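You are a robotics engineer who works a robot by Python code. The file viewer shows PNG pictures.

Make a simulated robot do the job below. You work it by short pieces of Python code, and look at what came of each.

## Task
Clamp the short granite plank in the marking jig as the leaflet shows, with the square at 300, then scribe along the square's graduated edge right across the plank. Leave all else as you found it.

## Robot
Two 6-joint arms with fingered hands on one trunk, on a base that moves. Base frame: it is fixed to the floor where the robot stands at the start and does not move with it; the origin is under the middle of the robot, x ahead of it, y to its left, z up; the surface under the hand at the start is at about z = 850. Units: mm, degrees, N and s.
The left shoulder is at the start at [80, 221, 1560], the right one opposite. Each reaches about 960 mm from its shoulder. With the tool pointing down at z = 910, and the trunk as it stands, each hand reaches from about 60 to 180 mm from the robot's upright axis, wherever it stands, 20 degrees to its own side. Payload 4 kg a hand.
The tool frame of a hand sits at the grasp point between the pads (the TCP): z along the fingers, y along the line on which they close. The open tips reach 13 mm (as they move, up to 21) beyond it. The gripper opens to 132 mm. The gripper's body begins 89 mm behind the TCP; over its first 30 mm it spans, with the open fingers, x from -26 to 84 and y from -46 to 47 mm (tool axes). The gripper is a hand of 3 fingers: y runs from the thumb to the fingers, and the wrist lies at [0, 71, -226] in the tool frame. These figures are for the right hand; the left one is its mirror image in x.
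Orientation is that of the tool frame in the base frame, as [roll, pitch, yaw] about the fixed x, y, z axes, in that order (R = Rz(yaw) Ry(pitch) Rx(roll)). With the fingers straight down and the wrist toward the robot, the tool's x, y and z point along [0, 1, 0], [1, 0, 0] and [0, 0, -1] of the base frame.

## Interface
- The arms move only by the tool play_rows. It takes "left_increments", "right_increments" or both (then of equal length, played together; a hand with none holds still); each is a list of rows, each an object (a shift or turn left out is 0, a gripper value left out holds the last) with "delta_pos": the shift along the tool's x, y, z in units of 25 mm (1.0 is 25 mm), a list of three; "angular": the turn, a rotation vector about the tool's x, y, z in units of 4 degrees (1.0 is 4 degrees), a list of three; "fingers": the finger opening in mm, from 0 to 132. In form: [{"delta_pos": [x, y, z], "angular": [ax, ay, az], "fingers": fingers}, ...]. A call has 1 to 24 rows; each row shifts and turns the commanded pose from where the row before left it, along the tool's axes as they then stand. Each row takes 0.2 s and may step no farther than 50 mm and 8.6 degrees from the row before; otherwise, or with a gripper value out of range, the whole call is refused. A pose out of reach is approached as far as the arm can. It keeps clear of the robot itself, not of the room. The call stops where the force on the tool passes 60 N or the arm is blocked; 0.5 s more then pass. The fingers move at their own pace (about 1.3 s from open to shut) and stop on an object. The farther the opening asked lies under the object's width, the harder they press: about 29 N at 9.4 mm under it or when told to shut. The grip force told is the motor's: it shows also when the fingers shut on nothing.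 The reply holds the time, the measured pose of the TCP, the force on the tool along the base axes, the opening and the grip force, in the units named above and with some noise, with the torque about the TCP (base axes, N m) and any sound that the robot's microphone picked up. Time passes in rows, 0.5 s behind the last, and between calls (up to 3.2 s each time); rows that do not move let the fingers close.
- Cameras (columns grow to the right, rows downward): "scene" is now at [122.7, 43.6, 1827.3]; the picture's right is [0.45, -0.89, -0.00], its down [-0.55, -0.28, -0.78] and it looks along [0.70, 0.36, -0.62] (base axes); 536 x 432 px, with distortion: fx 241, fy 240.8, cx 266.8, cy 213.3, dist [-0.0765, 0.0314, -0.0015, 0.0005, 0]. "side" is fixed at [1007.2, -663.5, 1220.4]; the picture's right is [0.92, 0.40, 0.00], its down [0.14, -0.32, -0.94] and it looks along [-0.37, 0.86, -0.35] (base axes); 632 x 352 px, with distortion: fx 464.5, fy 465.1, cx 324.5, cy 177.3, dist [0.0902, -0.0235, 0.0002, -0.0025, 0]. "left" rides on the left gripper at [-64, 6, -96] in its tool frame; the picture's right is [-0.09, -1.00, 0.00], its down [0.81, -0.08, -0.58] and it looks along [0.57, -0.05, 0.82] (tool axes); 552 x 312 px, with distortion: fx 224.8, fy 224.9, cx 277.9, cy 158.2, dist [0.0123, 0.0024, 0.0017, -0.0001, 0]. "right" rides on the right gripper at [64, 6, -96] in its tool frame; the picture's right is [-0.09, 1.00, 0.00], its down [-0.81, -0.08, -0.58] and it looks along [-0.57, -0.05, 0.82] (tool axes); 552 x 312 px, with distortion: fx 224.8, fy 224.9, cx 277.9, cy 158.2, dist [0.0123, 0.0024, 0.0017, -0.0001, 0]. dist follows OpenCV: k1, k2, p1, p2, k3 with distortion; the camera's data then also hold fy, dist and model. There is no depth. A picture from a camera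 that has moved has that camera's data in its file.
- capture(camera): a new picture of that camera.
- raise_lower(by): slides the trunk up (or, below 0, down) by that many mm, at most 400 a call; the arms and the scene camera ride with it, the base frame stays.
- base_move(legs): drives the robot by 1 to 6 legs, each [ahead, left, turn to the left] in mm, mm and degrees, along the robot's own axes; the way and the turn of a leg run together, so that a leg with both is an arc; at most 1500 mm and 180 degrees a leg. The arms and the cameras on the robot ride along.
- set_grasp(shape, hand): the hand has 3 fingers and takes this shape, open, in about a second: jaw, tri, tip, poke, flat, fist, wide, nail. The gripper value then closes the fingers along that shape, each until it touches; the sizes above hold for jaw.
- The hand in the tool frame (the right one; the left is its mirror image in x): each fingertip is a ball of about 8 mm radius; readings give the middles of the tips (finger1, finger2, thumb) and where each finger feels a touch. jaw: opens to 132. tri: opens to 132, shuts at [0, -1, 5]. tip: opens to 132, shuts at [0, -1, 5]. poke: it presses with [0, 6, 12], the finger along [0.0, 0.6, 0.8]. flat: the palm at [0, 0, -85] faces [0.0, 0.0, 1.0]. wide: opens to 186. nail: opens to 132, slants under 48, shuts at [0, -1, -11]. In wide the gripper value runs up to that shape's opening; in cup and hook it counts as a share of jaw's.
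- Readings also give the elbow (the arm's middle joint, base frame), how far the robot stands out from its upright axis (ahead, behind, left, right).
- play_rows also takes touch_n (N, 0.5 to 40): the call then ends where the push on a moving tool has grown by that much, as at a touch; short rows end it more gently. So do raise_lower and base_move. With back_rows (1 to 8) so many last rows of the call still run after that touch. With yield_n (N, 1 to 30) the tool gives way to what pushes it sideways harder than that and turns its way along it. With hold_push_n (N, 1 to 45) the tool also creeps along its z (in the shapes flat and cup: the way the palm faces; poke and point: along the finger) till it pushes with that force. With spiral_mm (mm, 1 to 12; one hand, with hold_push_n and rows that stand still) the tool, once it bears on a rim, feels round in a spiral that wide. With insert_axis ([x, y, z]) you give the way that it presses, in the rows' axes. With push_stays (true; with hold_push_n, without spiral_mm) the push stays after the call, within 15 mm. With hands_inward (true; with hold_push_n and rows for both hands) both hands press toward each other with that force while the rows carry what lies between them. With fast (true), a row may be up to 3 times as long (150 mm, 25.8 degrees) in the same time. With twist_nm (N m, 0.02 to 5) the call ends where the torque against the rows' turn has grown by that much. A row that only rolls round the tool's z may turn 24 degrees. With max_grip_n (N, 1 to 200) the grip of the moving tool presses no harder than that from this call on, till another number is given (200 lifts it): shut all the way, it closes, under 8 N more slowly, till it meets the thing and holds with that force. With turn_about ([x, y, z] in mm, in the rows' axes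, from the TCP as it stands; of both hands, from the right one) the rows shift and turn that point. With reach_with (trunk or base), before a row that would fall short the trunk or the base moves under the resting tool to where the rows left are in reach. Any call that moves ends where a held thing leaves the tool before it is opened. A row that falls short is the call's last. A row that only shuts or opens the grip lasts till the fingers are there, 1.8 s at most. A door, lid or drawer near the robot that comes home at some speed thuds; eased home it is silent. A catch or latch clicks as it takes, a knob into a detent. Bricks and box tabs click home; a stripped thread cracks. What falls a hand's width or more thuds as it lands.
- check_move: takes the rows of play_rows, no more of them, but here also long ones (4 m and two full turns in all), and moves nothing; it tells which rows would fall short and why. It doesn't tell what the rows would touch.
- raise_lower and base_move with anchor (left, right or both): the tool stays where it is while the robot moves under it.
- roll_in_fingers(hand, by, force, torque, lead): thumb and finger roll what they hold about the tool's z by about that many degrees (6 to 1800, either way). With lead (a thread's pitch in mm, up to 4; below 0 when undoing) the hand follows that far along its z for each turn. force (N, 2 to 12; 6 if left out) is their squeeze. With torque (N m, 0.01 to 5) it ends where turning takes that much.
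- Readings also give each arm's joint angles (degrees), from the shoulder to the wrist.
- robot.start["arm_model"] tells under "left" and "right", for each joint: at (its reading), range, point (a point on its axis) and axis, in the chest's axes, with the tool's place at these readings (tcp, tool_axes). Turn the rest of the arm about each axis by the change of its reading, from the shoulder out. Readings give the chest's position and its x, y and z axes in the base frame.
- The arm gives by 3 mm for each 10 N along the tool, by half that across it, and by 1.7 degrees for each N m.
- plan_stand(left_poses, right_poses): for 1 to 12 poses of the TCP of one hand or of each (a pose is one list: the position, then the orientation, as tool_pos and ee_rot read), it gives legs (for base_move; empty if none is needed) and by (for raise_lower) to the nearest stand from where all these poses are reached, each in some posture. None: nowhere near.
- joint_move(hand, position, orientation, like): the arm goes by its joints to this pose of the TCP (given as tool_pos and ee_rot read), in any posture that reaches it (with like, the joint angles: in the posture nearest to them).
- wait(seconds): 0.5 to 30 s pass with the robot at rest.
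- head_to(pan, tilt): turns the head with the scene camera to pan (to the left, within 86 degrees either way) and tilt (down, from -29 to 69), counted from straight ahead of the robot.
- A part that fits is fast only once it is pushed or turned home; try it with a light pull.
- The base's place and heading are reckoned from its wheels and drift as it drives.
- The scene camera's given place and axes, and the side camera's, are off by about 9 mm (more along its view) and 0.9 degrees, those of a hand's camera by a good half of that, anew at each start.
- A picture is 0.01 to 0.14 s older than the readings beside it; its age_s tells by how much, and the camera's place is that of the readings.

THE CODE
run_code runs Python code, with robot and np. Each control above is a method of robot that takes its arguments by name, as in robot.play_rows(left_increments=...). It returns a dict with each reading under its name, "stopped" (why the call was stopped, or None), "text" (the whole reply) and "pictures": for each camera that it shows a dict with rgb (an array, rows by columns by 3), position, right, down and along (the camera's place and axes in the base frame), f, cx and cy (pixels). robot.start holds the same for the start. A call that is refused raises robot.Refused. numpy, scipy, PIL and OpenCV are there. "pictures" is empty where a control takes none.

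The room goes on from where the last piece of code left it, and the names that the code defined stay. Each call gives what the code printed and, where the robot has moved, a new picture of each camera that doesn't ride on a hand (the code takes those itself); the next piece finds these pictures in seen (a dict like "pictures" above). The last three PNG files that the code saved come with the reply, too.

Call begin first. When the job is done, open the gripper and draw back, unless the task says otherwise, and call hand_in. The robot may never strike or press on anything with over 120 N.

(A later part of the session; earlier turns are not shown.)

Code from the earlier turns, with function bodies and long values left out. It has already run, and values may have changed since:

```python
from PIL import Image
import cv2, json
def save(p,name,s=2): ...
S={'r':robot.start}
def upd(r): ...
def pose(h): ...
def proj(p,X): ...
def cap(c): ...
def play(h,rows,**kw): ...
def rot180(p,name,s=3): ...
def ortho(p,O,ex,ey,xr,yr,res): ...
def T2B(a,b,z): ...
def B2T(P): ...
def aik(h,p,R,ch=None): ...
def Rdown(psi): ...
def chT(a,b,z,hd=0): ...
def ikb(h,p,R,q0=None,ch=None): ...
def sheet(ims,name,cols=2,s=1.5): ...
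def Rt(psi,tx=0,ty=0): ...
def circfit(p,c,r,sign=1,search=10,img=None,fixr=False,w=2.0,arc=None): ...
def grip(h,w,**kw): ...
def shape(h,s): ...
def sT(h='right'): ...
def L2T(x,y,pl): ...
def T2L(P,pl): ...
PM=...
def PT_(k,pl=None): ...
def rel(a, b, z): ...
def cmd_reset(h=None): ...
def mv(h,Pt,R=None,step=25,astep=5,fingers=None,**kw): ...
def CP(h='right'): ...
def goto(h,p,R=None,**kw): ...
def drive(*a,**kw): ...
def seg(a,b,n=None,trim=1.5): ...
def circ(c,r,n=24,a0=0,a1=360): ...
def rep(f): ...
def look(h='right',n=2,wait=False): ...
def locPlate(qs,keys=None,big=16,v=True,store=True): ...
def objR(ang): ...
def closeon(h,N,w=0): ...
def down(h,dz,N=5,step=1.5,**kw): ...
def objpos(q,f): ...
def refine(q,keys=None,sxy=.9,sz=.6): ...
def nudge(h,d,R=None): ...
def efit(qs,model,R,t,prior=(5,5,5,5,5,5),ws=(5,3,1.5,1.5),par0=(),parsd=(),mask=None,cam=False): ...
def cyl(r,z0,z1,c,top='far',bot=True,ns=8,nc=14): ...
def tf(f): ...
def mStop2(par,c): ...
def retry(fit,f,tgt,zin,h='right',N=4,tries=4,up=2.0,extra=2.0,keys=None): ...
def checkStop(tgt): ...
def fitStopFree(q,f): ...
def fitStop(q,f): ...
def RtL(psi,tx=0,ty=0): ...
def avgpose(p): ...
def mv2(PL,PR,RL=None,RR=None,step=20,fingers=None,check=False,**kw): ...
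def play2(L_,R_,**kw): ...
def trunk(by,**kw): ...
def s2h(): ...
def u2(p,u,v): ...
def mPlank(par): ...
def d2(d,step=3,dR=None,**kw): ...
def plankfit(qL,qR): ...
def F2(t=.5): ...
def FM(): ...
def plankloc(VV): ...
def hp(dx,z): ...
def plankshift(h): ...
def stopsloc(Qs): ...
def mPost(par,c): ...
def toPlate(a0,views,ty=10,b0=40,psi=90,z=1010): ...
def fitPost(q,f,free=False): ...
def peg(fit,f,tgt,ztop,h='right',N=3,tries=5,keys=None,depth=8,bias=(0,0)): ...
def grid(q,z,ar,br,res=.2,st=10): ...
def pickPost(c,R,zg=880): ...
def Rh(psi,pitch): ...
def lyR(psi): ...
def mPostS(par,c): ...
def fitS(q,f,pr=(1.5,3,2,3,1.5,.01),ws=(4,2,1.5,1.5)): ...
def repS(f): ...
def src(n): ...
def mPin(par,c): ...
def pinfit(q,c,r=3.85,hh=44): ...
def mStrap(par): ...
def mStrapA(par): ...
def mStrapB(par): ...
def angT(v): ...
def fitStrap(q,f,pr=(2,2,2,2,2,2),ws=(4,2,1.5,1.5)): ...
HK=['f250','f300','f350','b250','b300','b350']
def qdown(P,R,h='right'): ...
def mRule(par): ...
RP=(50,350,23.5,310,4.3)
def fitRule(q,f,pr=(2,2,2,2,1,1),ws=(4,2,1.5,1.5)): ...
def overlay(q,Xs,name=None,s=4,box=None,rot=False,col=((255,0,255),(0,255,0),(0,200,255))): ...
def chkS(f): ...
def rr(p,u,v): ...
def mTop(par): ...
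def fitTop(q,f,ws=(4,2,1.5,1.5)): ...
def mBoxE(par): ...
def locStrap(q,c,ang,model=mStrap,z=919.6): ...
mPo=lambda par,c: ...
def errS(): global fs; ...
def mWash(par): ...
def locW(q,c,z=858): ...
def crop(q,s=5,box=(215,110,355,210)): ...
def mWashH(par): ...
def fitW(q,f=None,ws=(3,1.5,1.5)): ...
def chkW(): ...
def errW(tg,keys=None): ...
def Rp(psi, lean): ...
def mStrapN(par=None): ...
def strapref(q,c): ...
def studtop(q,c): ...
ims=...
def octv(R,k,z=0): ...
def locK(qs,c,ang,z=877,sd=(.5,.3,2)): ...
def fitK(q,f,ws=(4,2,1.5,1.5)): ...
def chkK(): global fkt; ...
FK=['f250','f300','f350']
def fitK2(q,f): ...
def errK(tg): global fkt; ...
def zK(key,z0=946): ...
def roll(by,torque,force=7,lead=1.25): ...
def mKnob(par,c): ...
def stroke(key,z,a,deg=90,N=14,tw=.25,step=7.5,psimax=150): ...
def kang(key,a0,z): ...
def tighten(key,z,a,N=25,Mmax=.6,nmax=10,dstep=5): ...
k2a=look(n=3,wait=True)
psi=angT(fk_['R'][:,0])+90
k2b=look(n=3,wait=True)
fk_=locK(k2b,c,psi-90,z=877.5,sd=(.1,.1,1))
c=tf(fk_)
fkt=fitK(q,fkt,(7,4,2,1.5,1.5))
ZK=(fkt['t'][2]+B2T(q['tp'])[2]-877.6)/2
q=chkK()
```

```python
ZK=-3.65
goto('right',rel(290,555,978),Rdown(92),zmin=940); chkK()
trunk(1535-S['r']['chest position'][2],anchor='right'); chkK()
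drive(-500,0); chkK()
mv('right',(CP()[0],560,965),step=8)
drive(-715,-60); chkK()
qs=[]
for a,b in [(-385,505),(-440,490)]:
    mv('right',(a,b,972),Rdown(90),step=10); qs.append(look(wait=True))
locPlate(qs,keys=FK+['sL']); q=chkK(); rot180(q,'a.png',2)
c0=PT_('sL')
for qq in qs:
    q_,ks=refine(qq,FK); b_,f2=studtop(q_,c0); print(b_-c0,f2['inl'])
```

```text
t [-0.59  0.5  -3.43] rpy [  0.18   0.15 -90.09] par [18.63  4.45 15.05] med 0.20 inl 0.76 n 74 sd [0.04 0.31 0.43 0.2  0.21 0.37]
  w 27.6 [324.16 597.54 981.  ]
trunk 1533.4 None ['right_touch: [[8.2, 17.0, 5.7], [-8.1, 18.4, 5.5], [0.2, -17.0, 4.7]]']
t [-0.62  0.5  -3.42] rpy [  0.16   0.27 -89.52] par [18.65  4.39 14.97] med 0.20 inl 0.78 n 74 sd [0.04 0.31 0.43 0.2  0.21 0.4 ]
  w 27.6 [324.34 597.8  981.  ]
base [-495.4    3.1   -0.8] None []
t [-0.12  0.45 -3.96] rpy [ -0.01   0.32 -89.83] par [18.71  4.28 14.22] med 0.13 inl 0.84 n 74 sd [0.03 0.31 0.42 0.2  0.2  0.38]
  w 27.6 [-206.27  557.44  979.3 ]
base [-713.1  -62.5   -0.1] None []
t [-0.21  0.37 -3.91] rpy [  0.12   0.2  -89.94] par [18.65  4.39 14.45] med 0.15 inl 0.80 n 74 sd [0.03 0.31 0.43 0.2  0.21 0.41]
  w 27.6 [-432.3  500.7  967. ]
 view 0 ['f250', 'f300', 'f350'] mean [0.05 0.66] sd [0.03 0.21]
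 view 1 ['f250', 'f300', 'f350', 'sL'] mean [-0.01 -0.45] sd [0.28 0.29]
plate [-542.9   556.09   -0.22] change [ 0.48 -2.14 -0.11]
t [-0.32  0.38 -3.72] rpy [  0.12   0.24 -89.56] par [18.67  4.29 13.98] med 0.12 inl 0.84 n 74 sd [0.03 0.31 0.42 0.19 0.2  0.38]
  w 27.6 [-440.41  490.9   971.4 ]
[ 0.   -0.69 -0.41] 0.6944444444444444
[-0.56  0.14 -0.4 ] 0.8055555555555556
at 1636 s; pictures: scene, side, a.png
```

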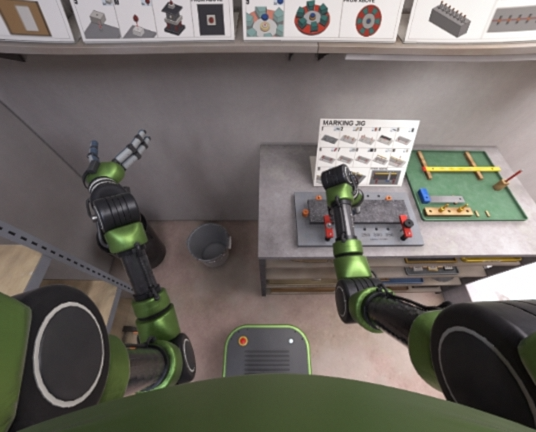

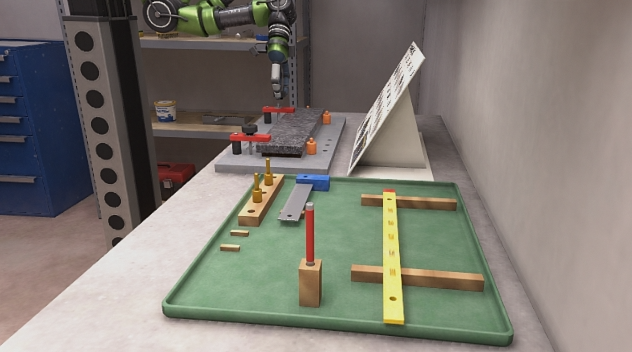

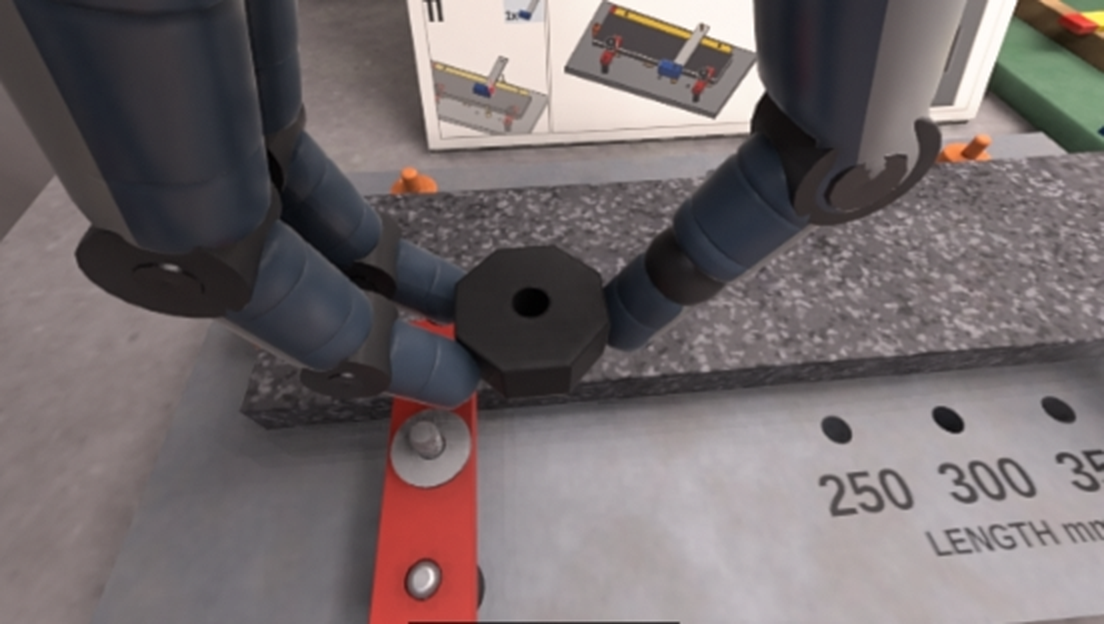

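```python
def errK(tg,keys=FK):
    global fkt
    q=look(); q,ks=refine(q,keys); fkt=fitK2(q,fkt); e=objpos(q,fkt)-tg
    cq=circfit(q,PT_('qL'),2.9,sign=-1,search=2,w=1.3); dq=cq[0]-PT_('qL')
    print('err',e,ks,'pin',dq[:2],round(cq[1],2),'F',B2T(S['r']['right_force']),'w',S['r']['right_grip_width']); return e,q
tg=PT_((70,-78,955.5))
e,q=errK(tg)
nudge('right',(-e[0],-e[1],0)); e,q=errK(tg); nudge('right',(-e[0]*.7,-e[1]*.7,3-e[2]))
for i in range(6):
    e,q=errK(tg)
    if np.linalg.norm(e[:2])<.5: break
    nudge('right',(-e[0]*.7,-e[1]*.7,(1.5-e[2])*.7))
r=upd(robot.play_rows(right_increments=[{}]*14,hold_push_n=3)); cmd_reset('right'); e,q=errK(tg); print(sT())
rot180(q,'a.png',2)
```

```text
err [32.55 13.09 19.82] ['f250', 'f300', 'f350'] pin [-0.17 -0.76] 2.77 F [-0.1   0.03  0.1 ] w 27.6
err [ 2.27  0.36 19.94] ['f250', 'f300'] pin [-0.04 -1.04] 2.75 F [-0.42 -0.71  0.1 ] w 27.3
err [-0.47 -0.72  2.12] ['f250', 'f300'] pin [ 0.17 -0.9 ] 2.71 F [-0.27 -0.55  0.4 ] w 27.3
err [-0.44  0.41  1.65] ['f250', 'f300'] pin [ 0.48 -0.78] 2.71 F [ 0.56  0.15 -0.5 ] w 27.3
err [-0.06 -0.73  1.65] ['f250', 'f300'] pin [ 0.2  -0.88] 2.72 F [-0.49 -0.59  0.7 ] w 27.8
err [0.82 0.01 2.27] ['f250', 'f300'] pin [ 0.24 -0.81] 2.71 F [-1.03  0.41 -0.5 ] w 28.1
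err [-0.42 -0.11  2.37] ['f250', 'f300'] pin [-0.02 -1.07] 2.75 F [-0.12 -0.07 -0.3 ] w 28.1
err [-0.53 -0.28 -7.09] ['f250', 'f300'] pin [-0.19 -0.81] 2.74 F [-0.23 -3.58  3.7 ] w 28.2
right T[-473.17  477.14  945.3 ] psi 89.9 tilt [-0.  -0.1] F[ 0.15 -1.22  0.74] M[-0.05 -0.04  0.02] w 28.2 gf 12.5 stop None ['right_touch: [[7.4, 17.0, 4.2], [-8.1, 16.7, 4.9], [0.0, -18.1, 3.0]]']
at 1643 s; pictures: scene, side, a.png
```

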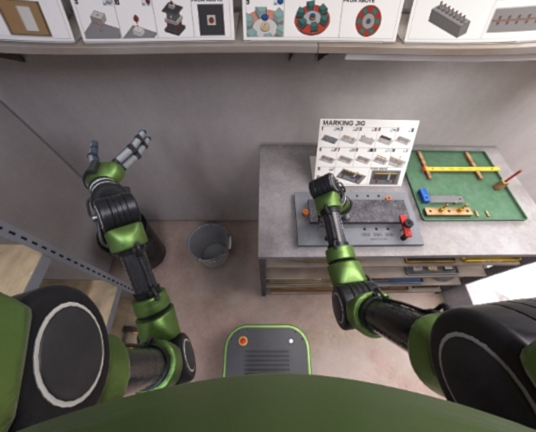

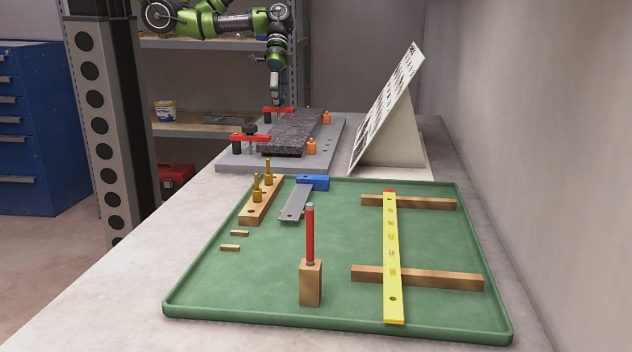

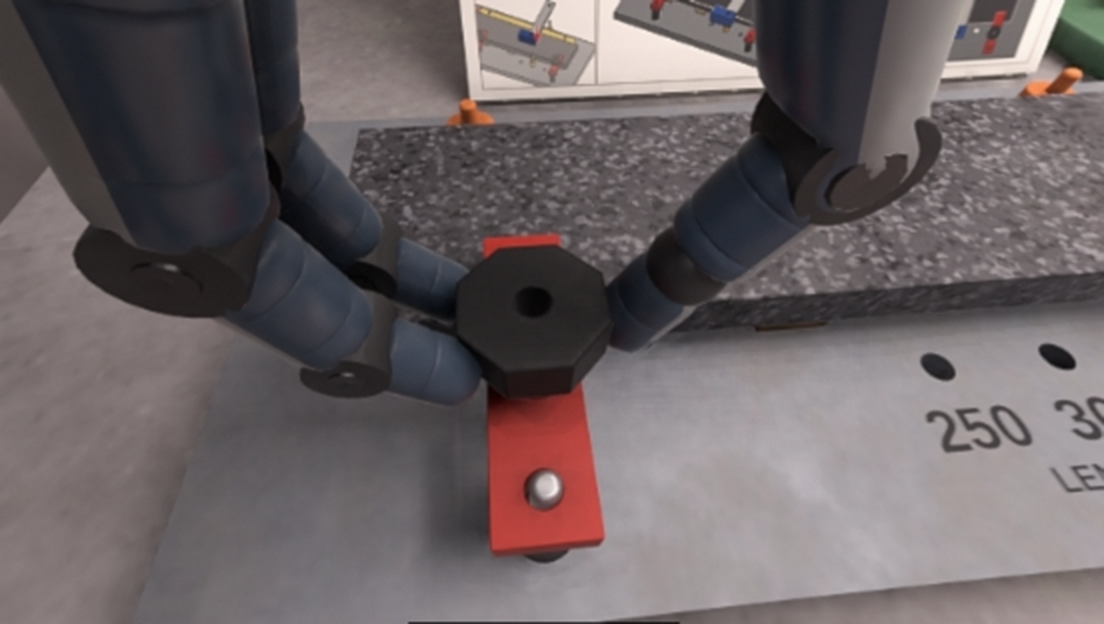

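```python
r=upd(robot.play_rows(right_increments=[{}]*6,hold_push_n=3)); cmd_reset('right'); e,q=errK(tg)
roll(360,.3); z,q,a=zK('sL',947)
grip('right',46); c=PT_('sL'); mv('right',(c[0],c[1],944.5),Rdown(95),step=3,astep=4); z,q,a=zK('sL',947)
roll(480,.3); z,q,a=zK('sL',946)
print([ (p,round(ikb('right',T2B(c[0],c[1],942),Rdown(p))[1])) for p in (35,45,55,65,140,150,160)])
```

```text
err [-0.56 -0.31 -6.99] ['f250', 'f300'] pin [-0.16 -0.78] 2.73 F [ 0.82 -3.58  2.6 ] w 28.2
['time_s: 1694.3', 'right_tool_pos: [322.2, 589.7, 942.0]', 'right_ee_rot: [-179.7, 0.3, -163.0]', 'right_force: [-0.7, 0.2, -0.6]', 'right_mean force: [0.14, -0.11, -0.12]', 'right_torque: [-0.01, 0.02, 0.05]', 'right_grip_width: 38.2', 'right_grip_force: 0.1', 'fingers rolled: 360.0', 'strokes: 6']
right T[-473.91  476.42  942.  ] psi 90.5 tilt [0.3 0.3] F[ 0.15  0.1  -0.12] M[-0.02 -0.    0.05] w 38.2 gf 0.1 stop None ['fingers rolled: 360.0', 'strokes: 6']
knob z 946.15 side [-0.34  0.02] ang 7.2 0.85 ['f250', 'f300']
knob z 945.9 side [-0.33 -0.01] ang 7.2 0.84 ['f250']
['time_s: 1761.4', 'right_tool_pos: [324.5, 589.2, 941.8]', 'right_ee_rot: [-179.5, 1.2, -168.6]', 'right_force: [-0.6, -0.5, 0.3]', 'right_mean force: [-0.77, -0.25, -0.17]', 'right_torque: [0.0, 0.0, -0.01]', 'right_grip_width: 39.8', 'right_grip_force: 0.1', 'fingers rolled: 480.0', 'strokes: 8']
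right T[-472.77  478.48  941.8 ] psi 84.9 tilt [0.6  1.15] F[ 0.02 -0.81 -0.17] M[ 0.    0.   -0.01] w 39.8 gf 0.1 stop None ['fingers rolled: 480.0', 'strokes: 8']
knob z 944.54 side [-0.5   0.08] ang 31.5 0.81 ['f250', 'f300']
[(35, -8), (45, -5), (55, -1), (65, 4), (140, 39), (150, 28), (160, 16)]
at 1762 s; pictures: scene, side
```

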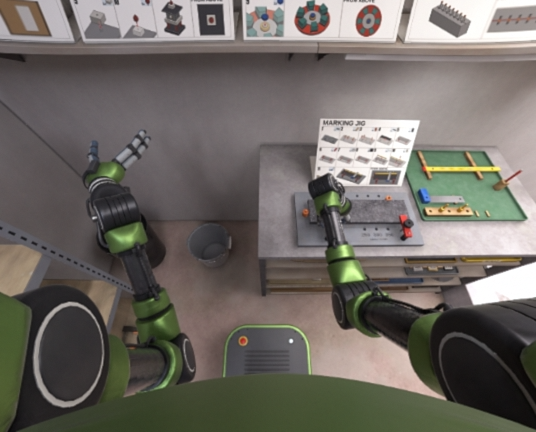

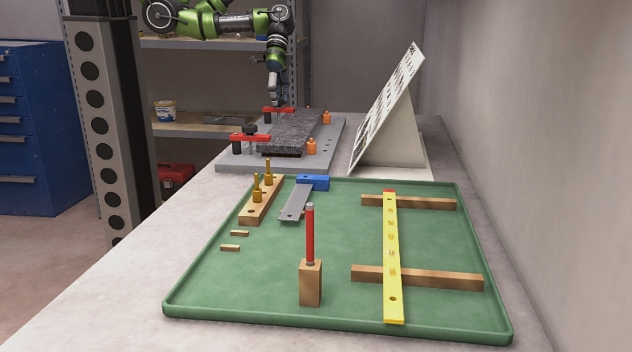

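```python
def rotplate(da,x=257,y=-70):
    pl=S['pl']; cen=L2T(x,y,pl); S['pl']=np.r_[cen-L2T(x,y,(0,0,pl[2]+da)),pl[2]+da]
rotplate(.26); grip('right',48); z,q,a=zK('sL',945.8)
for i in range(10):
    psi=a+90
    while psi+45<=160: psi+=45
    r,d=stroke('sL',z,a,psimax=160,deg=min(90,psi-62))
    if r['stopped']: break
    grip('right',48); z,q,a=zK('sL',z)
q=look(); rot180(q,'a.png',2); print(sT())
```

```text
knob z 945.46 side [-0.51  0.08] ang 30.8 0.84 ['f250', 'f300']
psi 121->62 F [ 2.78 -0.82  0.5 ] M [0.04 0.02 0.03] w 30.3 None []
knob z 945.33 side [ 0.11 -0.07] ang 18.6 0.76 []
psi 154->64 F [ 0.05 -1.58  0.5 ] M [0.   0.   0.06] w 28.8 None []
knob z 945.06 side [-0.63  0.35] ang 19.7 0.85 []
psi 155->65 F [-0.02 -3.23 -0.2 ] M [0.02 0.02 0.05] w 28.3 None []
knob z 944.33 side [ 0.02 -0.01] ang 20.1 0.78 []
psi 155->66 F [-2.92 -4.56 -1.  ] M [-0.03  0.06  0.07] w 29.7 None []
knob z 942.91 side [-0.74  0.37] ang 20.7 0.78 []
psi 156->66 F [ 1.81 -3.04 -0.1 ] M [-0.05  0.    0.03] w 30.0 None []
knob z 942.66 side [-0.67  0.35] ang 22.0 0.78 []
psi 157->67 F [ 0.25 -4.45 -0.2 ] M [-0.    0.05  0.02] w 29.3 None []
knob z 943.85 side [-0.33  0.15] ang 22.2 0.74 ['f250', 'f300', 'f350']
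psi 157->68 F [-1.71 -8.25 -0.2 ] M [0.02 0.01 0.16] w 29.4 None []
knob z 943.27 side [-0.22  0.1 ] ang 24.9 0.78 ['f300', 'f350']
psi 160->102 F [ 1.58 -0.99  1.4 ] M [ 0.05 -0.02  0.11] w 28.5 stopped in row 9 (right hand): the torque grew by the amount asked; the commanded pose is now the measured one []
right T[-472.18  477.68  938.2 ] psi 101.5 tilt [-0.35  0.23] F[ 1.58 -0.99  1.4 ] M[ 0.05 -0.02  0.11] w 28.5 gf 14.0 stop stopped in row 9 (right hand): the torque grew by the amount asked; the commanded pose is now the measured one ['right_touch: [[7.6, 18.6, 4.7], [-7.9, 16.6, 6.1], [0.1, -17.2, 3.8]]', 'stopped in row 9 (right hand): the torque grew by the amount asked; the commanded pose is now the measured one']
at 1855 s; pictures: scene, side, a.png
```

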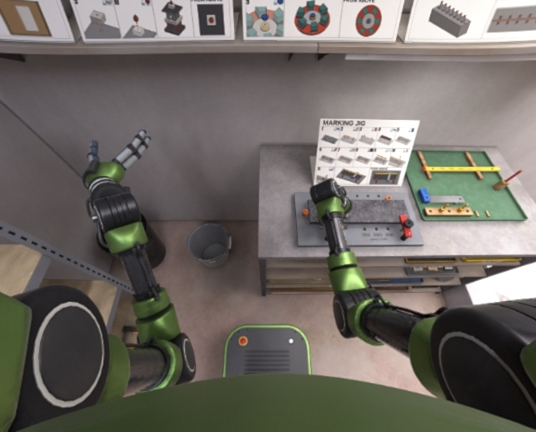

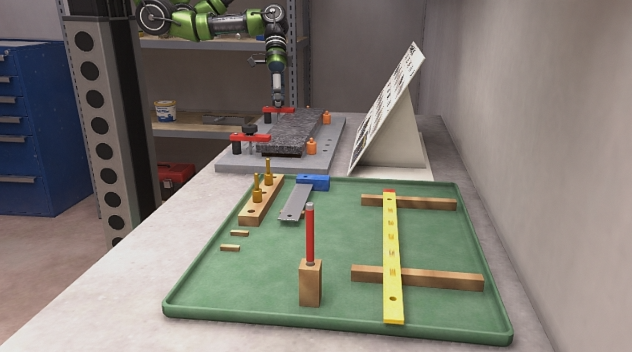

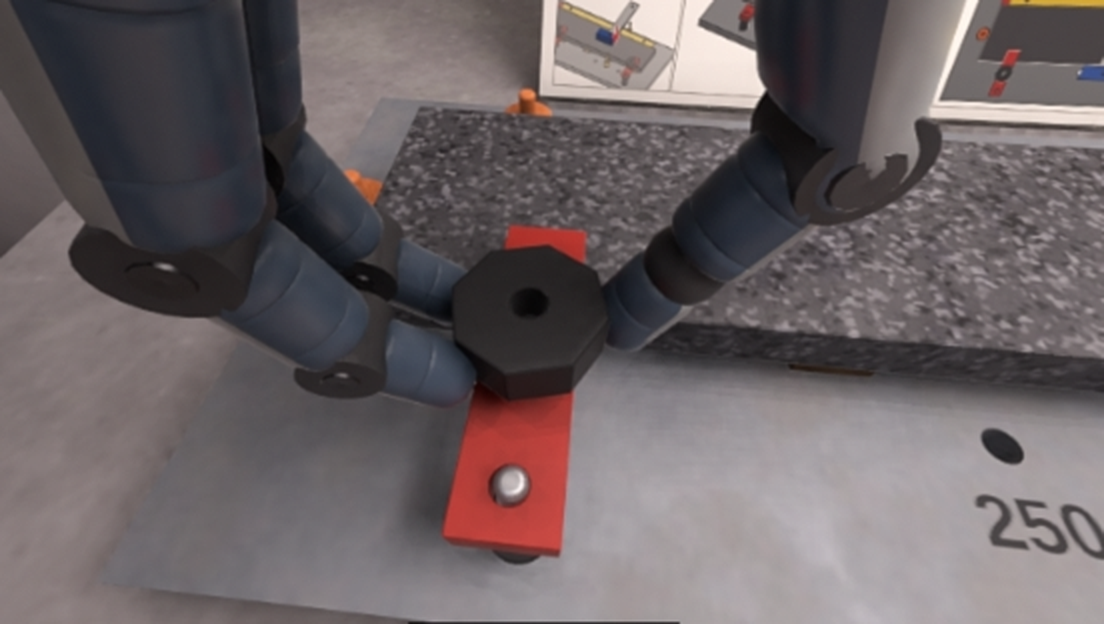

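```python
def tighten(key,z,a,N=29,Mmax=.7,dstep=6):
    c=PT_(key); psi=a+90
    while psi+45<=160: psi+=45
    grip('right',48); R=Rdown(psi); P=B2T(T2B(c[0],c[1],z-2.5)-R@[0,.5,0]); mv('right',P,R,astep=8)
    q=look(); q,ks=refine(q,FK); e=B2T(q['tp'])-P
    if np.linalg.norm(e[:2])>1.0: nudge('right',-e*.8)
    grip('right',38); grip('right',0,max_grip_n=N); upd(robot.wait(seconds=1)); ak=a; done=False
    for i in range(int((psi-64)//dstep)):
        r=play('right',[{'angular':[0,0,dstep/8]}]*2+[{}]*2); M=B2T(r['right_torque'])
        ak,q=kang(key,ak-2,z); y=B2T(pose('right')[1][:,1])
        print(f"hand {psi-np.degrees(np.arctan2(-y[0],y[1])):.1f} knob {a-ak:.1f} M {M} F {B2T(r['right_force'])} gf {r['right_grip_force']} w {r['right_grip_width']}",[l for l in r['text'].split('\n') if 'sound' in l.lower()])
        if M[2]>Mmax: done=True; break
    play('right',[{'angular':[0,0,-1.]}]); grip('right',48); cmd_reset('right'); return done
grip('right',48); z,q,a=zK('sL',943.4)
for i in range(2):
    done=tighten('sL',943.4,a); z,q,a=zK('sL',943.4)
    if done: break
rot180(q,'a.png',2)
```

```text
knob z 943.03 side [-0.04 -0.01] ang 15.4 0.82 ['f250']
hand 5.4 knob 3.3 M [-0.04  0.01  0.29] F [ 1.67  1.07 -0.9 ] gf 28.7 w 30.9 []
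hand 11.5 knob 10.1 M [-0.04  0.05  0.26] F [ 1.85 -0.44  0.7 ] gf 28.6 w 30.9 []
hand 17.4 knob 15.4 M [-0.04  0.03  0.35] F [ 4.45 -1.53  0.5 ] gf 28.9 w 30.9 []
hand 23.3 knob 20.8 M [-0.    0.06  0.33] F [ 0.87 -2.34 -0.1 ] gf 28.5 w 30.9 []
hand 29.2 knob 27.4 M [-0.06  0.04  0.39] F [ 2.27 -0.78  0.5 ] gf 28.3 w 30.9 []
hand 35.2 knob 32.5 M [-0.06  0.02  0.41] F [ 1.54 -0.77  0.3 ] gf 28.9 w 30.9 []
hand 41.2 knob 38.4 M [0.   0.01 0.44] F [ 2.99 -3.28  0.2 ] gf 29.3 w 31.0 []
hand 47.5 knob 44.6 M [-0.05  0.05  0.44] F [ 3.24 -3.15  0.6 ] gf 28.5 w 31.0 []
hand 53.1 knob 49.6 M [-0.01  0.03  0.45] F [ 1.53 -2.23 -0.1 ] gf 29.5 w 31.0 []
hand 58.9 knob 55.3 M [-0.02  0.05  0.49] F [ 0.98 -3.73  0.8 ] gf 29.5 w 31.0 []
hand 65.0 knob 60.8 M [-0.06  0.09  0.52] F [-0.57 -4.73 -0.7 ] gf 29.6 w 30.9 []
hand 71.0 knob 67.2 M [0.02 0.04 0.51] F [ 0.3  -4.99  0.4 ] gf 28.9 w 31.0 []
hand 76.7 knob 68.9 M [-0.04  0.08  0.76] F [-0.75 -4.99 -0.3 ] gf 29.6 w 31.2 []
knob z 943.11 side [-0.02  0.01] ang 37.2 0.84 ['f250', 'f300', 'f350']
at 1878 s; pictures: scene, side, a.png
```

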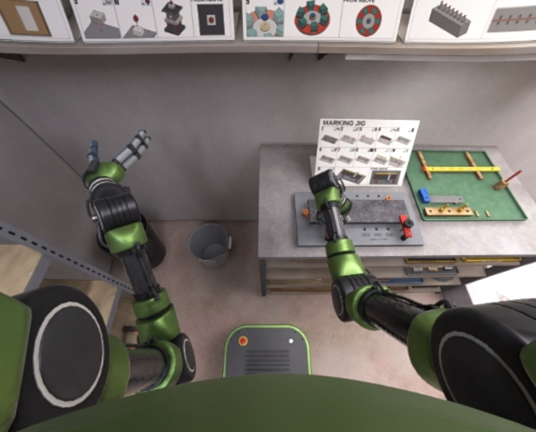

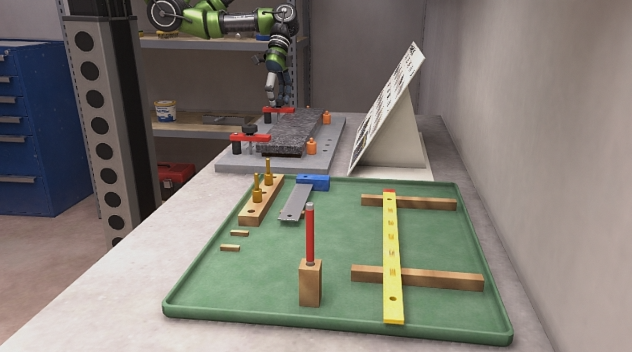

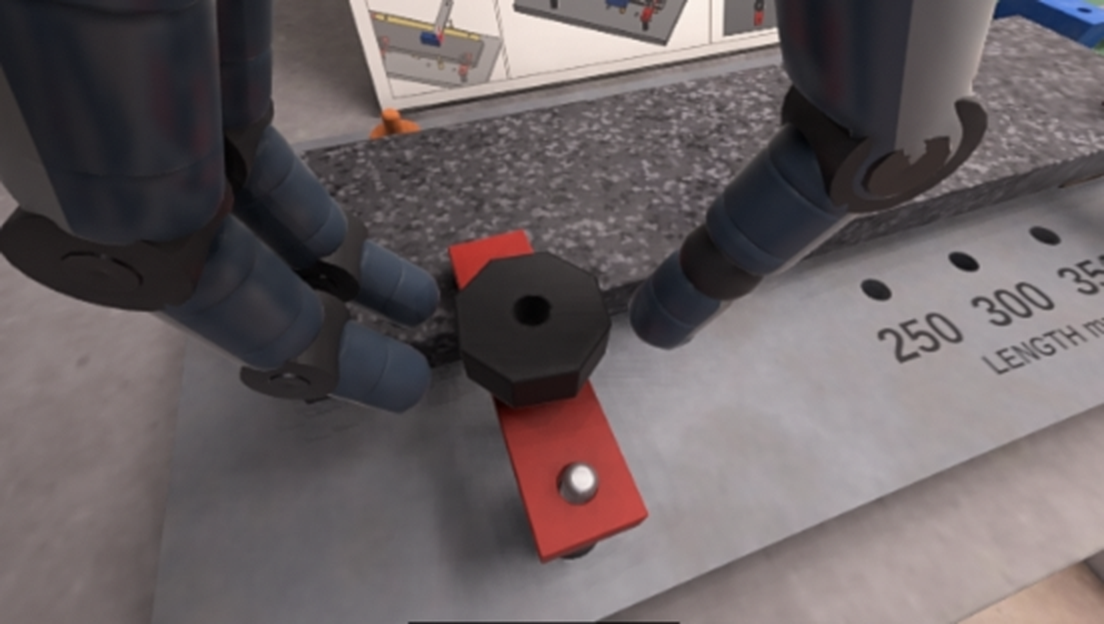

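```python
down('right',-50,N=0,step=12); shape('right','jaw'); grip('right',132,max_grip_n=20)
SV={}
for k in ('hBL','hBR'):
    c=PT_(k); SV[k]=[]
    for d,R in [((0,10,975-872),Rt(100,0,14)),((-10,-45,950-872),Rt(105,0,-5))]:
        goto('right',T2B(*(c+d)),R,zmin=925); SV[k].append(look(n=3,wait=True))
ims=[]
for k in SV:
    for q in SV[k]:
        uv=proj(q,T2B(*PT_(k)+[0,0,32]))[0].astype(int); ims.append(cv2.resize(q['rgb'][uv[1]-30:uv[1]+30,uv[0]-40:uv[0]+40],None,fx=8,fy=8,interpolation=cv2.INTER_CUBIC)[::-1,::-1])
sheet(ims,'a.png',2,1); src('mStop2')
```

```text
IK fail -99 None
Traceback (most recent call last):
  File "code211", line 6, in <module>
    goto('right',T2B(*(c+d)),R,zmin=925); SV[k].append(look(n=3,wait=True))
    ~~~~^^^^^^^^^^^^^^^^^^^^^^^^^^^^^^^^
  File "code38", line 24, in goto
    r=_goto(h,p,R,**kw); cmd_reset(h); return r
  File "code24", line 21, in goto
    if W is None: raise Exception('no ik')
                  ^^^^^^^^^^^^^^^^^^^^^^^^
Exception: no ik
at 1880 s; pictures: scene, side
```

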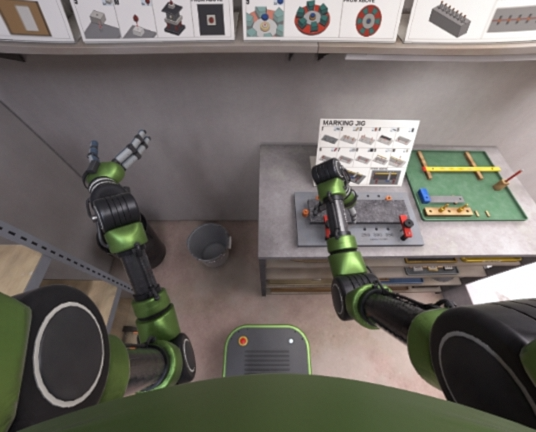

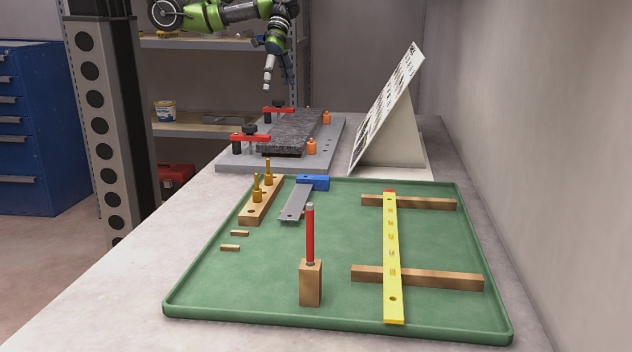

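```python
cr=PT_((200,67.25,916))
for a0 in (-760,-720,-680,-440,-400,-360):
  for b0 in (-20,40):
    out=[]
    for P,R in [(cr,Rp(180,-13)),(cr+[0,0,60],Rp(180,-13)),(cr+[0,-30,70],Rp(180,0))]:
        o=[(q_,m) for q_,m in aik('right',T2B(*P),R,chT(a0,b0,1520)) if q_[5]<0]
        out.append((np.round(o[0][0])[3:].tolist(),round(o[0][1])) if o else None)
    print(a0,b0,out)
```

```text
-760 -20 [([46.0, 11.0, -56.0, 157.0], 15), ([59.0, 9.0, -68.0, 159.0], 13), ([81.0, 16.0, -65.0, 155.0], 17)]
-760 40 [([66.0, 11.0, -65.0, 156.0], 16), ([76.0, 10.0, -75.0, 158.0], 14), ([93.0, 17.0, -69.0, 153.0], 19)]
-720 -20 [([51.0, 8.0, -58.0, 161.0], 11), ([64.0, 8.0, -69.0, 163.0], 9), ([85.0, 13.0, -65.0, 160.0], 12)]
-720 40 [([69.0, 9.0, -65.0, 160.0], 12), ([80.0, 8.0, -75.0, 162.0], 10), ([97.0, 14.0, -68.0, 158.0], 14)]
-680 -20 [([55.0, 6.0, -59.0, 166.0], 6), ([67.0, 6.0, -70.0, 167.0], 5), ([87.0, 10.0, -64.0, 165.0], 7)]
-680 40 [([72.0, 7.0, -65.0, 165.0], 7), ([82.0, 6.0, -75.0, 167.0], 5), ([99.0, 11.0, -68.0, 163.0], 9)]
-440 -20 [([54.0, -7.0, -59.0, -165.0], 7), ([66.0, -6.0, -70.0, -166.0], 6), ([87.0, -11.0, -64.0, -164.0], 8)]
-440 40 [([72.0, -7.0, -65.0, -164.0], 8), ([82.0, -7.0, -75.0, -166.0], 6), ([99.0, -12.0, -68.0, -162.0], 10)]
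-400 -20 [([50.0, -9.0, -58.0, -160.0], 12), ([63.0, -8.0, -69.0, -162.0], 10), ([84.0, -14.0, -65.0, -159.0], 13)]
-400 40 [([69.0, -9.0, -65.0, -160.0], 12), ([79.0, -9.0, -75.0, -161.0], 11), ([96.0, -15.0, -68.0, -157.0], 15)]
-360 -20 [([44.0, -11.0, -56.0, -155.0], 17), ([58.0, -10.0, -68.0, -158.0], 14), ([81.0, -17.0, -65.0, -154.0], 18)]
-360 40 [([65.0, -11.0, -64.0, -155.0], 17), ([75.0, -10.0, -74.0, -157.0], 15), ([93.0, -18.0, -69.0, -152.0], 20)]
at 1880 s; pictures: none, as the robot has not moved
```

```python
drive(-735,30); SV={}
for k in ('hBL','hBR'):
    c=PT_(k); SV[k]=[]
    for d,R in [((0,5,975-872),Rt(110,0,12)),((-10,-50,962-872),Rt(105,0,-8))]:
        goto('right',T2B(*(c+d)),R,zmin=925); SV[k].append(look(n=3,wait=True))
allv=SV['hBL']+SV['hBR']; locPlate(allv,keys=HK)
ims=[]
for k in SV:
    for q in SV[k]:
        uv=proj(q,T2B(*PT_(k)+[0,0,32]))[0].astype(int); ims.append(cv2.resize(q['rgb'][uv[1]-30:uv[1]+30,uv[0]-40:uv[0]+40],None,fx=8,fy=8,interpolation=cv2.INTER_CUBIC)[::-1,::-1])
sheet(ims,'a.png',2,1); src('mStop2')
```

```text
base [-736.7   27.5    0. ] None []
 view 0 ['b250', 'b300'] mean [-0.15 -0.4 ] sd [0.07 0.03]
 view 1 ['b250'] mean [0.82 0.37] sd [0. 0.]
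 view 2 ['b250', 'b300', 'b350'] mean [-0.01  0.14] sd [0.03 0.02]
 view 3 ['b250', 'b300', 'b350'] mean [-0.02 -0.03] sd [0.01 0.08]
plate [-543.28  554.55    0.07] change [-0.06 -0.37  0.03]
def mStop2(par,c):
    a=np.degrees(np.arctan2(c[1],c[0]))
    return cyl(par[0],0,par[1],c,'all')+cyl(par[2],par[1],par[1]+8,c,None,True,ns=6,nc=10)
at 1893 s; pictures: scene, side, a.png
```

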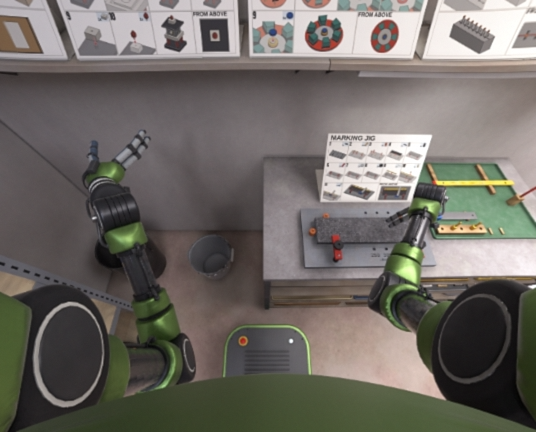

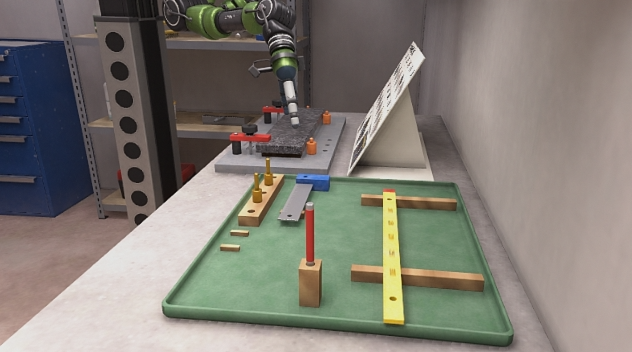

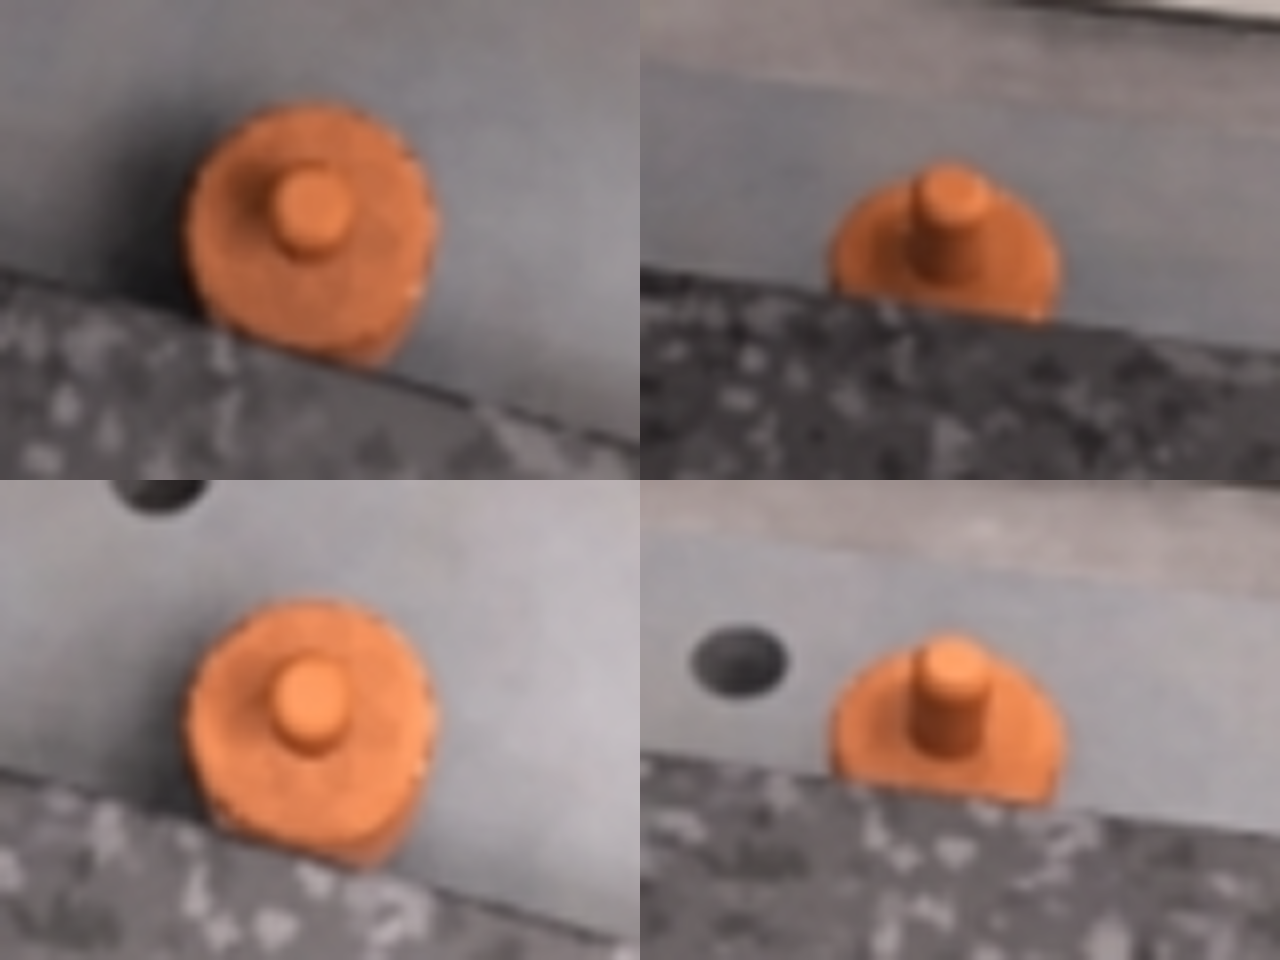

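```python
def mStopT(par,c):
    R,r,hh=par; a=np.degrees(np.arctan2(c[1],c[0]))
    return [circ((0,0,0),R,10,a+65,a+150),circ((0,0,0),R,10,a+210,a+295)]+cyl(r,0,hh-1.5,c,None,True,ns=6,nc=10)+[circ((0,0,hh-.3),r-.75,8,a+130,a+230)]
ims=[]
for k in SV:
    for q in SV[k]:
        q_,ks=refine(q,HK)
        f=efit(q_,mStopT,objR(0),T2B(*PT_(k)+[0,0,28]),prior=(2,2,.1,.01,.01,.01),par0=(12,3.8,11),parsd=(.3,.3,2),cam=True,ws=(3,2,1.5,1.2)); print(k,T2L(tf(f),S['pl']),f['par'],round(f['med'],2),round(f['inl'],2),ks)
        uv=proj(q_,f['t'])[0].astype(int); ims.append(overlay(q_,f['X'],None,8,(uv[0]-40,uv[1]-30,uv[0]+40,uv[1]+30),True))
        fe=efit(q_,[seg((PM[k][0]-50,55,0),(PM[k][0]+50,55,0),40)],objR(S['pl'][2]),T2B(*PT_((0,0,908))),prior=(.01,2,.01,.01,.01,.01),ws=(3,1.5,1.5)); print('   plank edge',55+fe['x'][1])
sheet(ims,'a.png',2,1)
```

```text
hBL [49.67 67.65] [11.89  3.44 13.17] 0.22 0.74 ['b250', 'b300']
   plank edge 55.72376083125189
hBL [50.05 67.51] [11.87  3.77 11.29] 0.1 0.9 ['b250']
   plank edge 54.833797300263974
hBR [359.72  67.46] [11.88  3.61 12.02] 0.16 0.72 ['b250', 'b300', 'b350']
   plank edge 54.352231331651055
hBR [359.5   67.48] [11.91  3.82 11.45] 0.11 0.94 ['b250', 'b300', 'b350']
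   plank edge 54.01546981622748
at 1893 s; pictures: a.png
```

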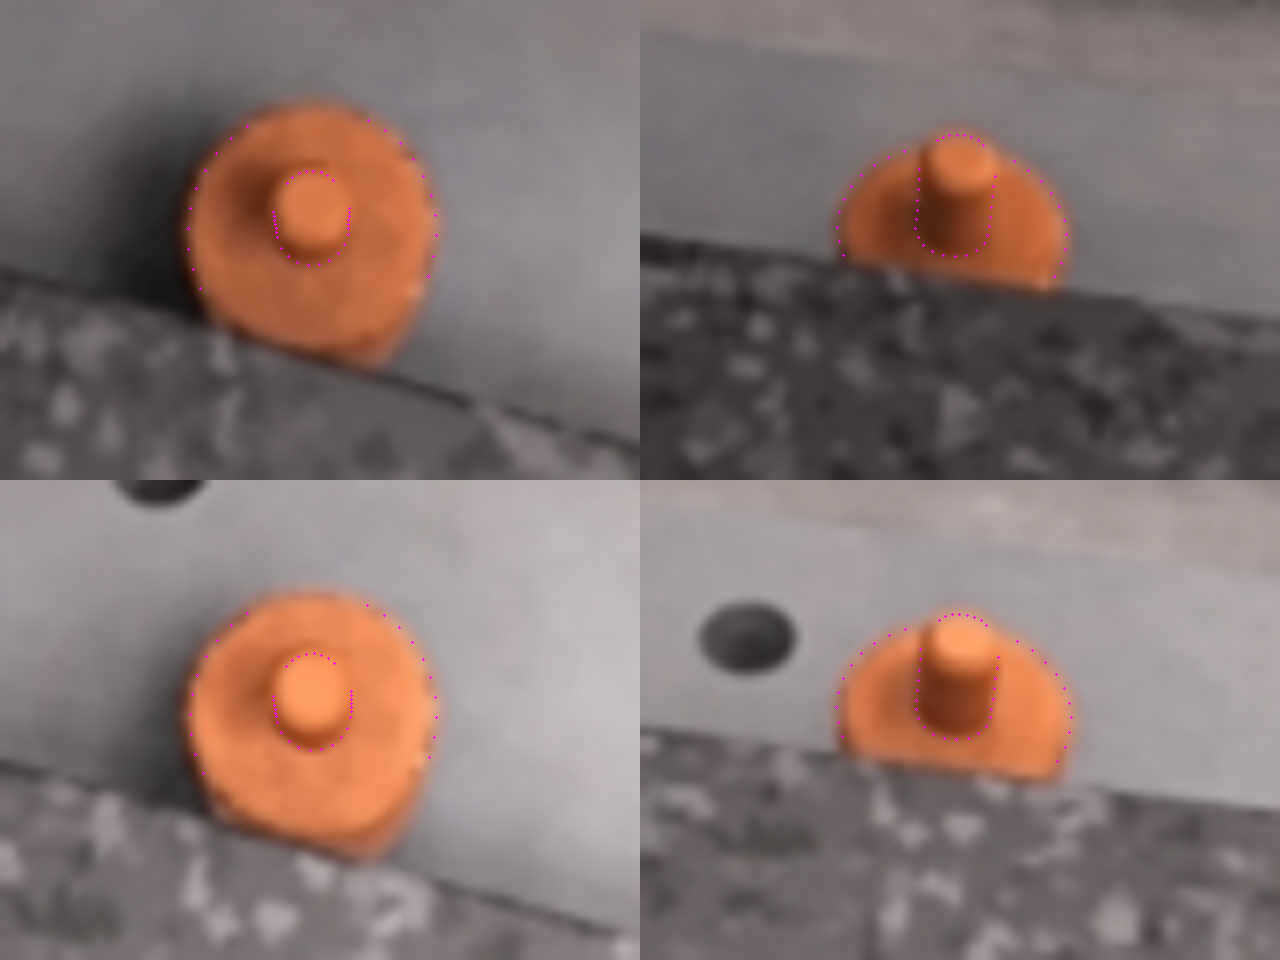

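```python
PM['hBL']=(49.9,67.55,872); PM['hBR']=(359.65,67.45,872)
goto('right',rel(300,530,1030),Rdown(100),zmin=935); grip('right',60)
drive(-170,52)
P=rel(300,560,1040); R=Rdown(-140); q1=qdown(P,R); goto('right',P,R,q=q1,zmin=980)
goto('right',T2B(220,700,990),Rdown(-165),zmin=955)
trunk(1390-S['r']['chest position'][2],anchor='right'); print(sT())
grip('right',44)
goto('right',T2B(250,812,960),Rdown(180),zmin=925); rv1=look(n=3,wait=True); print(sT(),S['r']['right_joint angles'])
save(rv1,'a.png')
Image.fromarray(grid(rv1,880,(20,340),(770,860),.3)).save('b.png')
```

```text
base [-153.3   48.5    0. ] None []
trunk 1390.1 None []
right T[221.41 698.9  988.4 ] psi -165.1 tilt [-0.01  0.41] F[ 0.54  0.05 -0.5 ] M[-0.   -0.01  0.01] w 60.0 gf 0.0 stop None []
right T[250.32 813.72 960.  ] psi 179.8 tilt [-0.  -0.5] F[-0.17 -0.22 -0.15] M[-0.02 -0.04  0.  ] w 42.9 gf 0.1 stop None [] [16.8, 46.2, 0.0, 55.1, 11.9, -63.2, 161.6]
at 1917 s; pictures: scene, side, a.png, b.png
```

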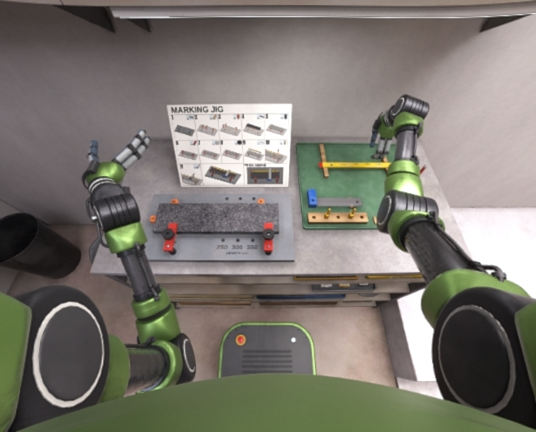

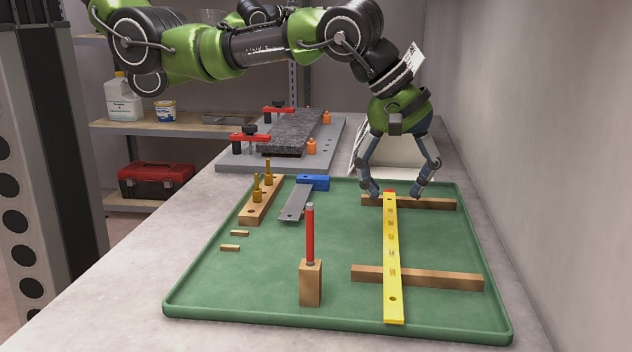

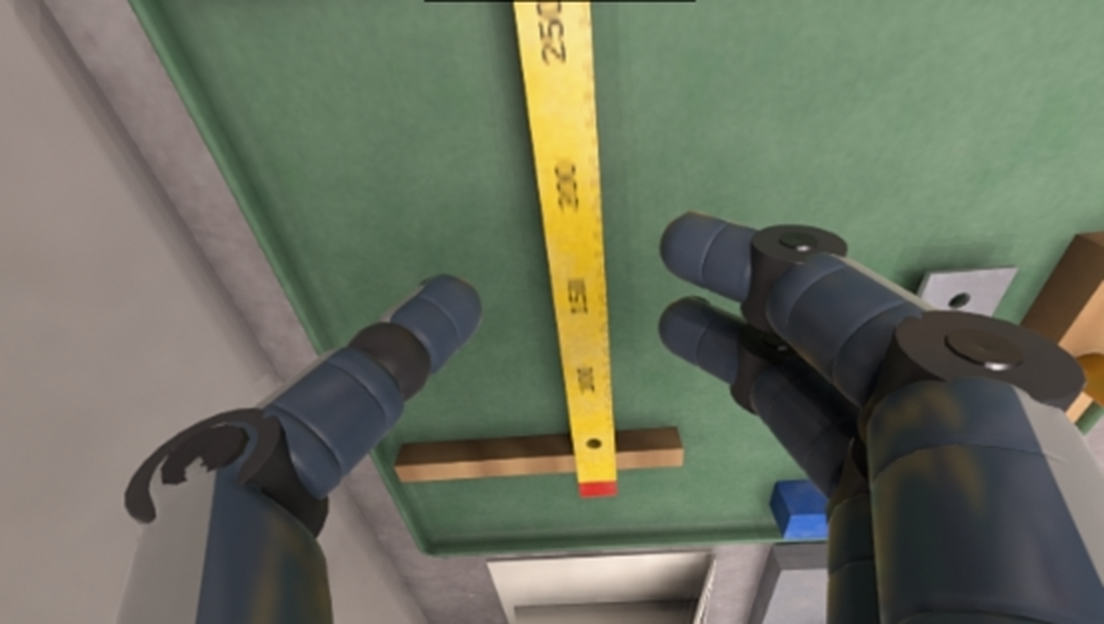

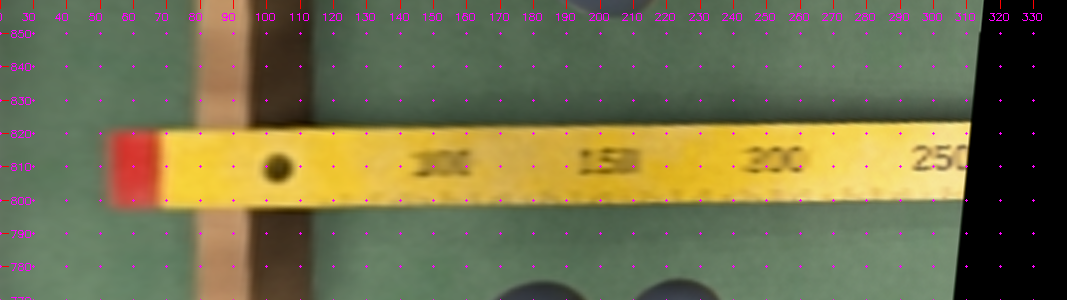

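```python
fr=efit(rv1,mRule,objR(.6),T2B(103.5,809.7,880),prior=(2,2,.3,.1,.1,1),par0=RP,parsd=(.1,.1,1,.1,.3),ws=(4,2,1.5,1.5)); print(tf(fr),angT(fr['R'][:,0]),fr['par'],fr['med'],fr['inl'])
ang=angT(fr['R'][:,0]); Rr=Rdown(180+ang)
# top-down reference of the hole and the markings
mv('right',B2T(fr['t']+fr['R']@[70,0,0])+[0,0,50],Rr,step=15); rv2=look(n=4,wait=True)
fr2=efit(rv2,mRule,fr['R'],T2B(*tf(fr)[:2],880),prior=(2,2,.1,.1,.1,1),par0=RP,parsd=(.1,.1,1,.1,.3),ws=(4,2,1.5,1.5)); print(tf(fr2),angT(fr2['R'][:,0]),fr2['par'],fr2['med'],fr2['inl'])
g=B2T(fr['t']+fr['R']@[150,0,0]); g[2]=880.6
grip('right',36); mv('right',g+[0,0,30],Rr,step=15); rv3=look(n=4,wait=True)
fr3=efit(rv3,mRule,fr['R'],T2B(*tf(fr)[:2],880),prior=(2,2,.1,.1,.1,1),par0=RP,parsd=(.1,.1,1,.1,.3),ws=(4,2,1.5,1.5)); print(tf(fr3),angT(fr3['R'][:,0]),fr3['par'],fr3['med'],fr3['inl'])
def rortho(q,f,xr=(-55,215),yr=(-16,16),res=.25): return ortho(q,f['t'],f['R'][:,0],f['R'][:,1],xr,yr,res)
Image.fromarray(np.vstack([rortho(rv1,fr),rortho(rv2,fr2),rortho(rv3,fr3)])).save('a.png')
```

```text
[103.35 809.65 880.03] 0.6318631439137713 [ 50.01 350.    23.12 310.     4.06] 0.11936750233761181 1.0
[102.81 810.24 879.99] 0.6275355478368724 [ 49.98 350.    23.06 310.     4.28] 0.09798804533747885 1.0
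[102.94 810.7  879.99] 0.637067820043966 [ 49.97 350.    23.   310.     4.13] 0.11520785585592727 1.0
at 1922 s; pictures: scene, side, a.png
```

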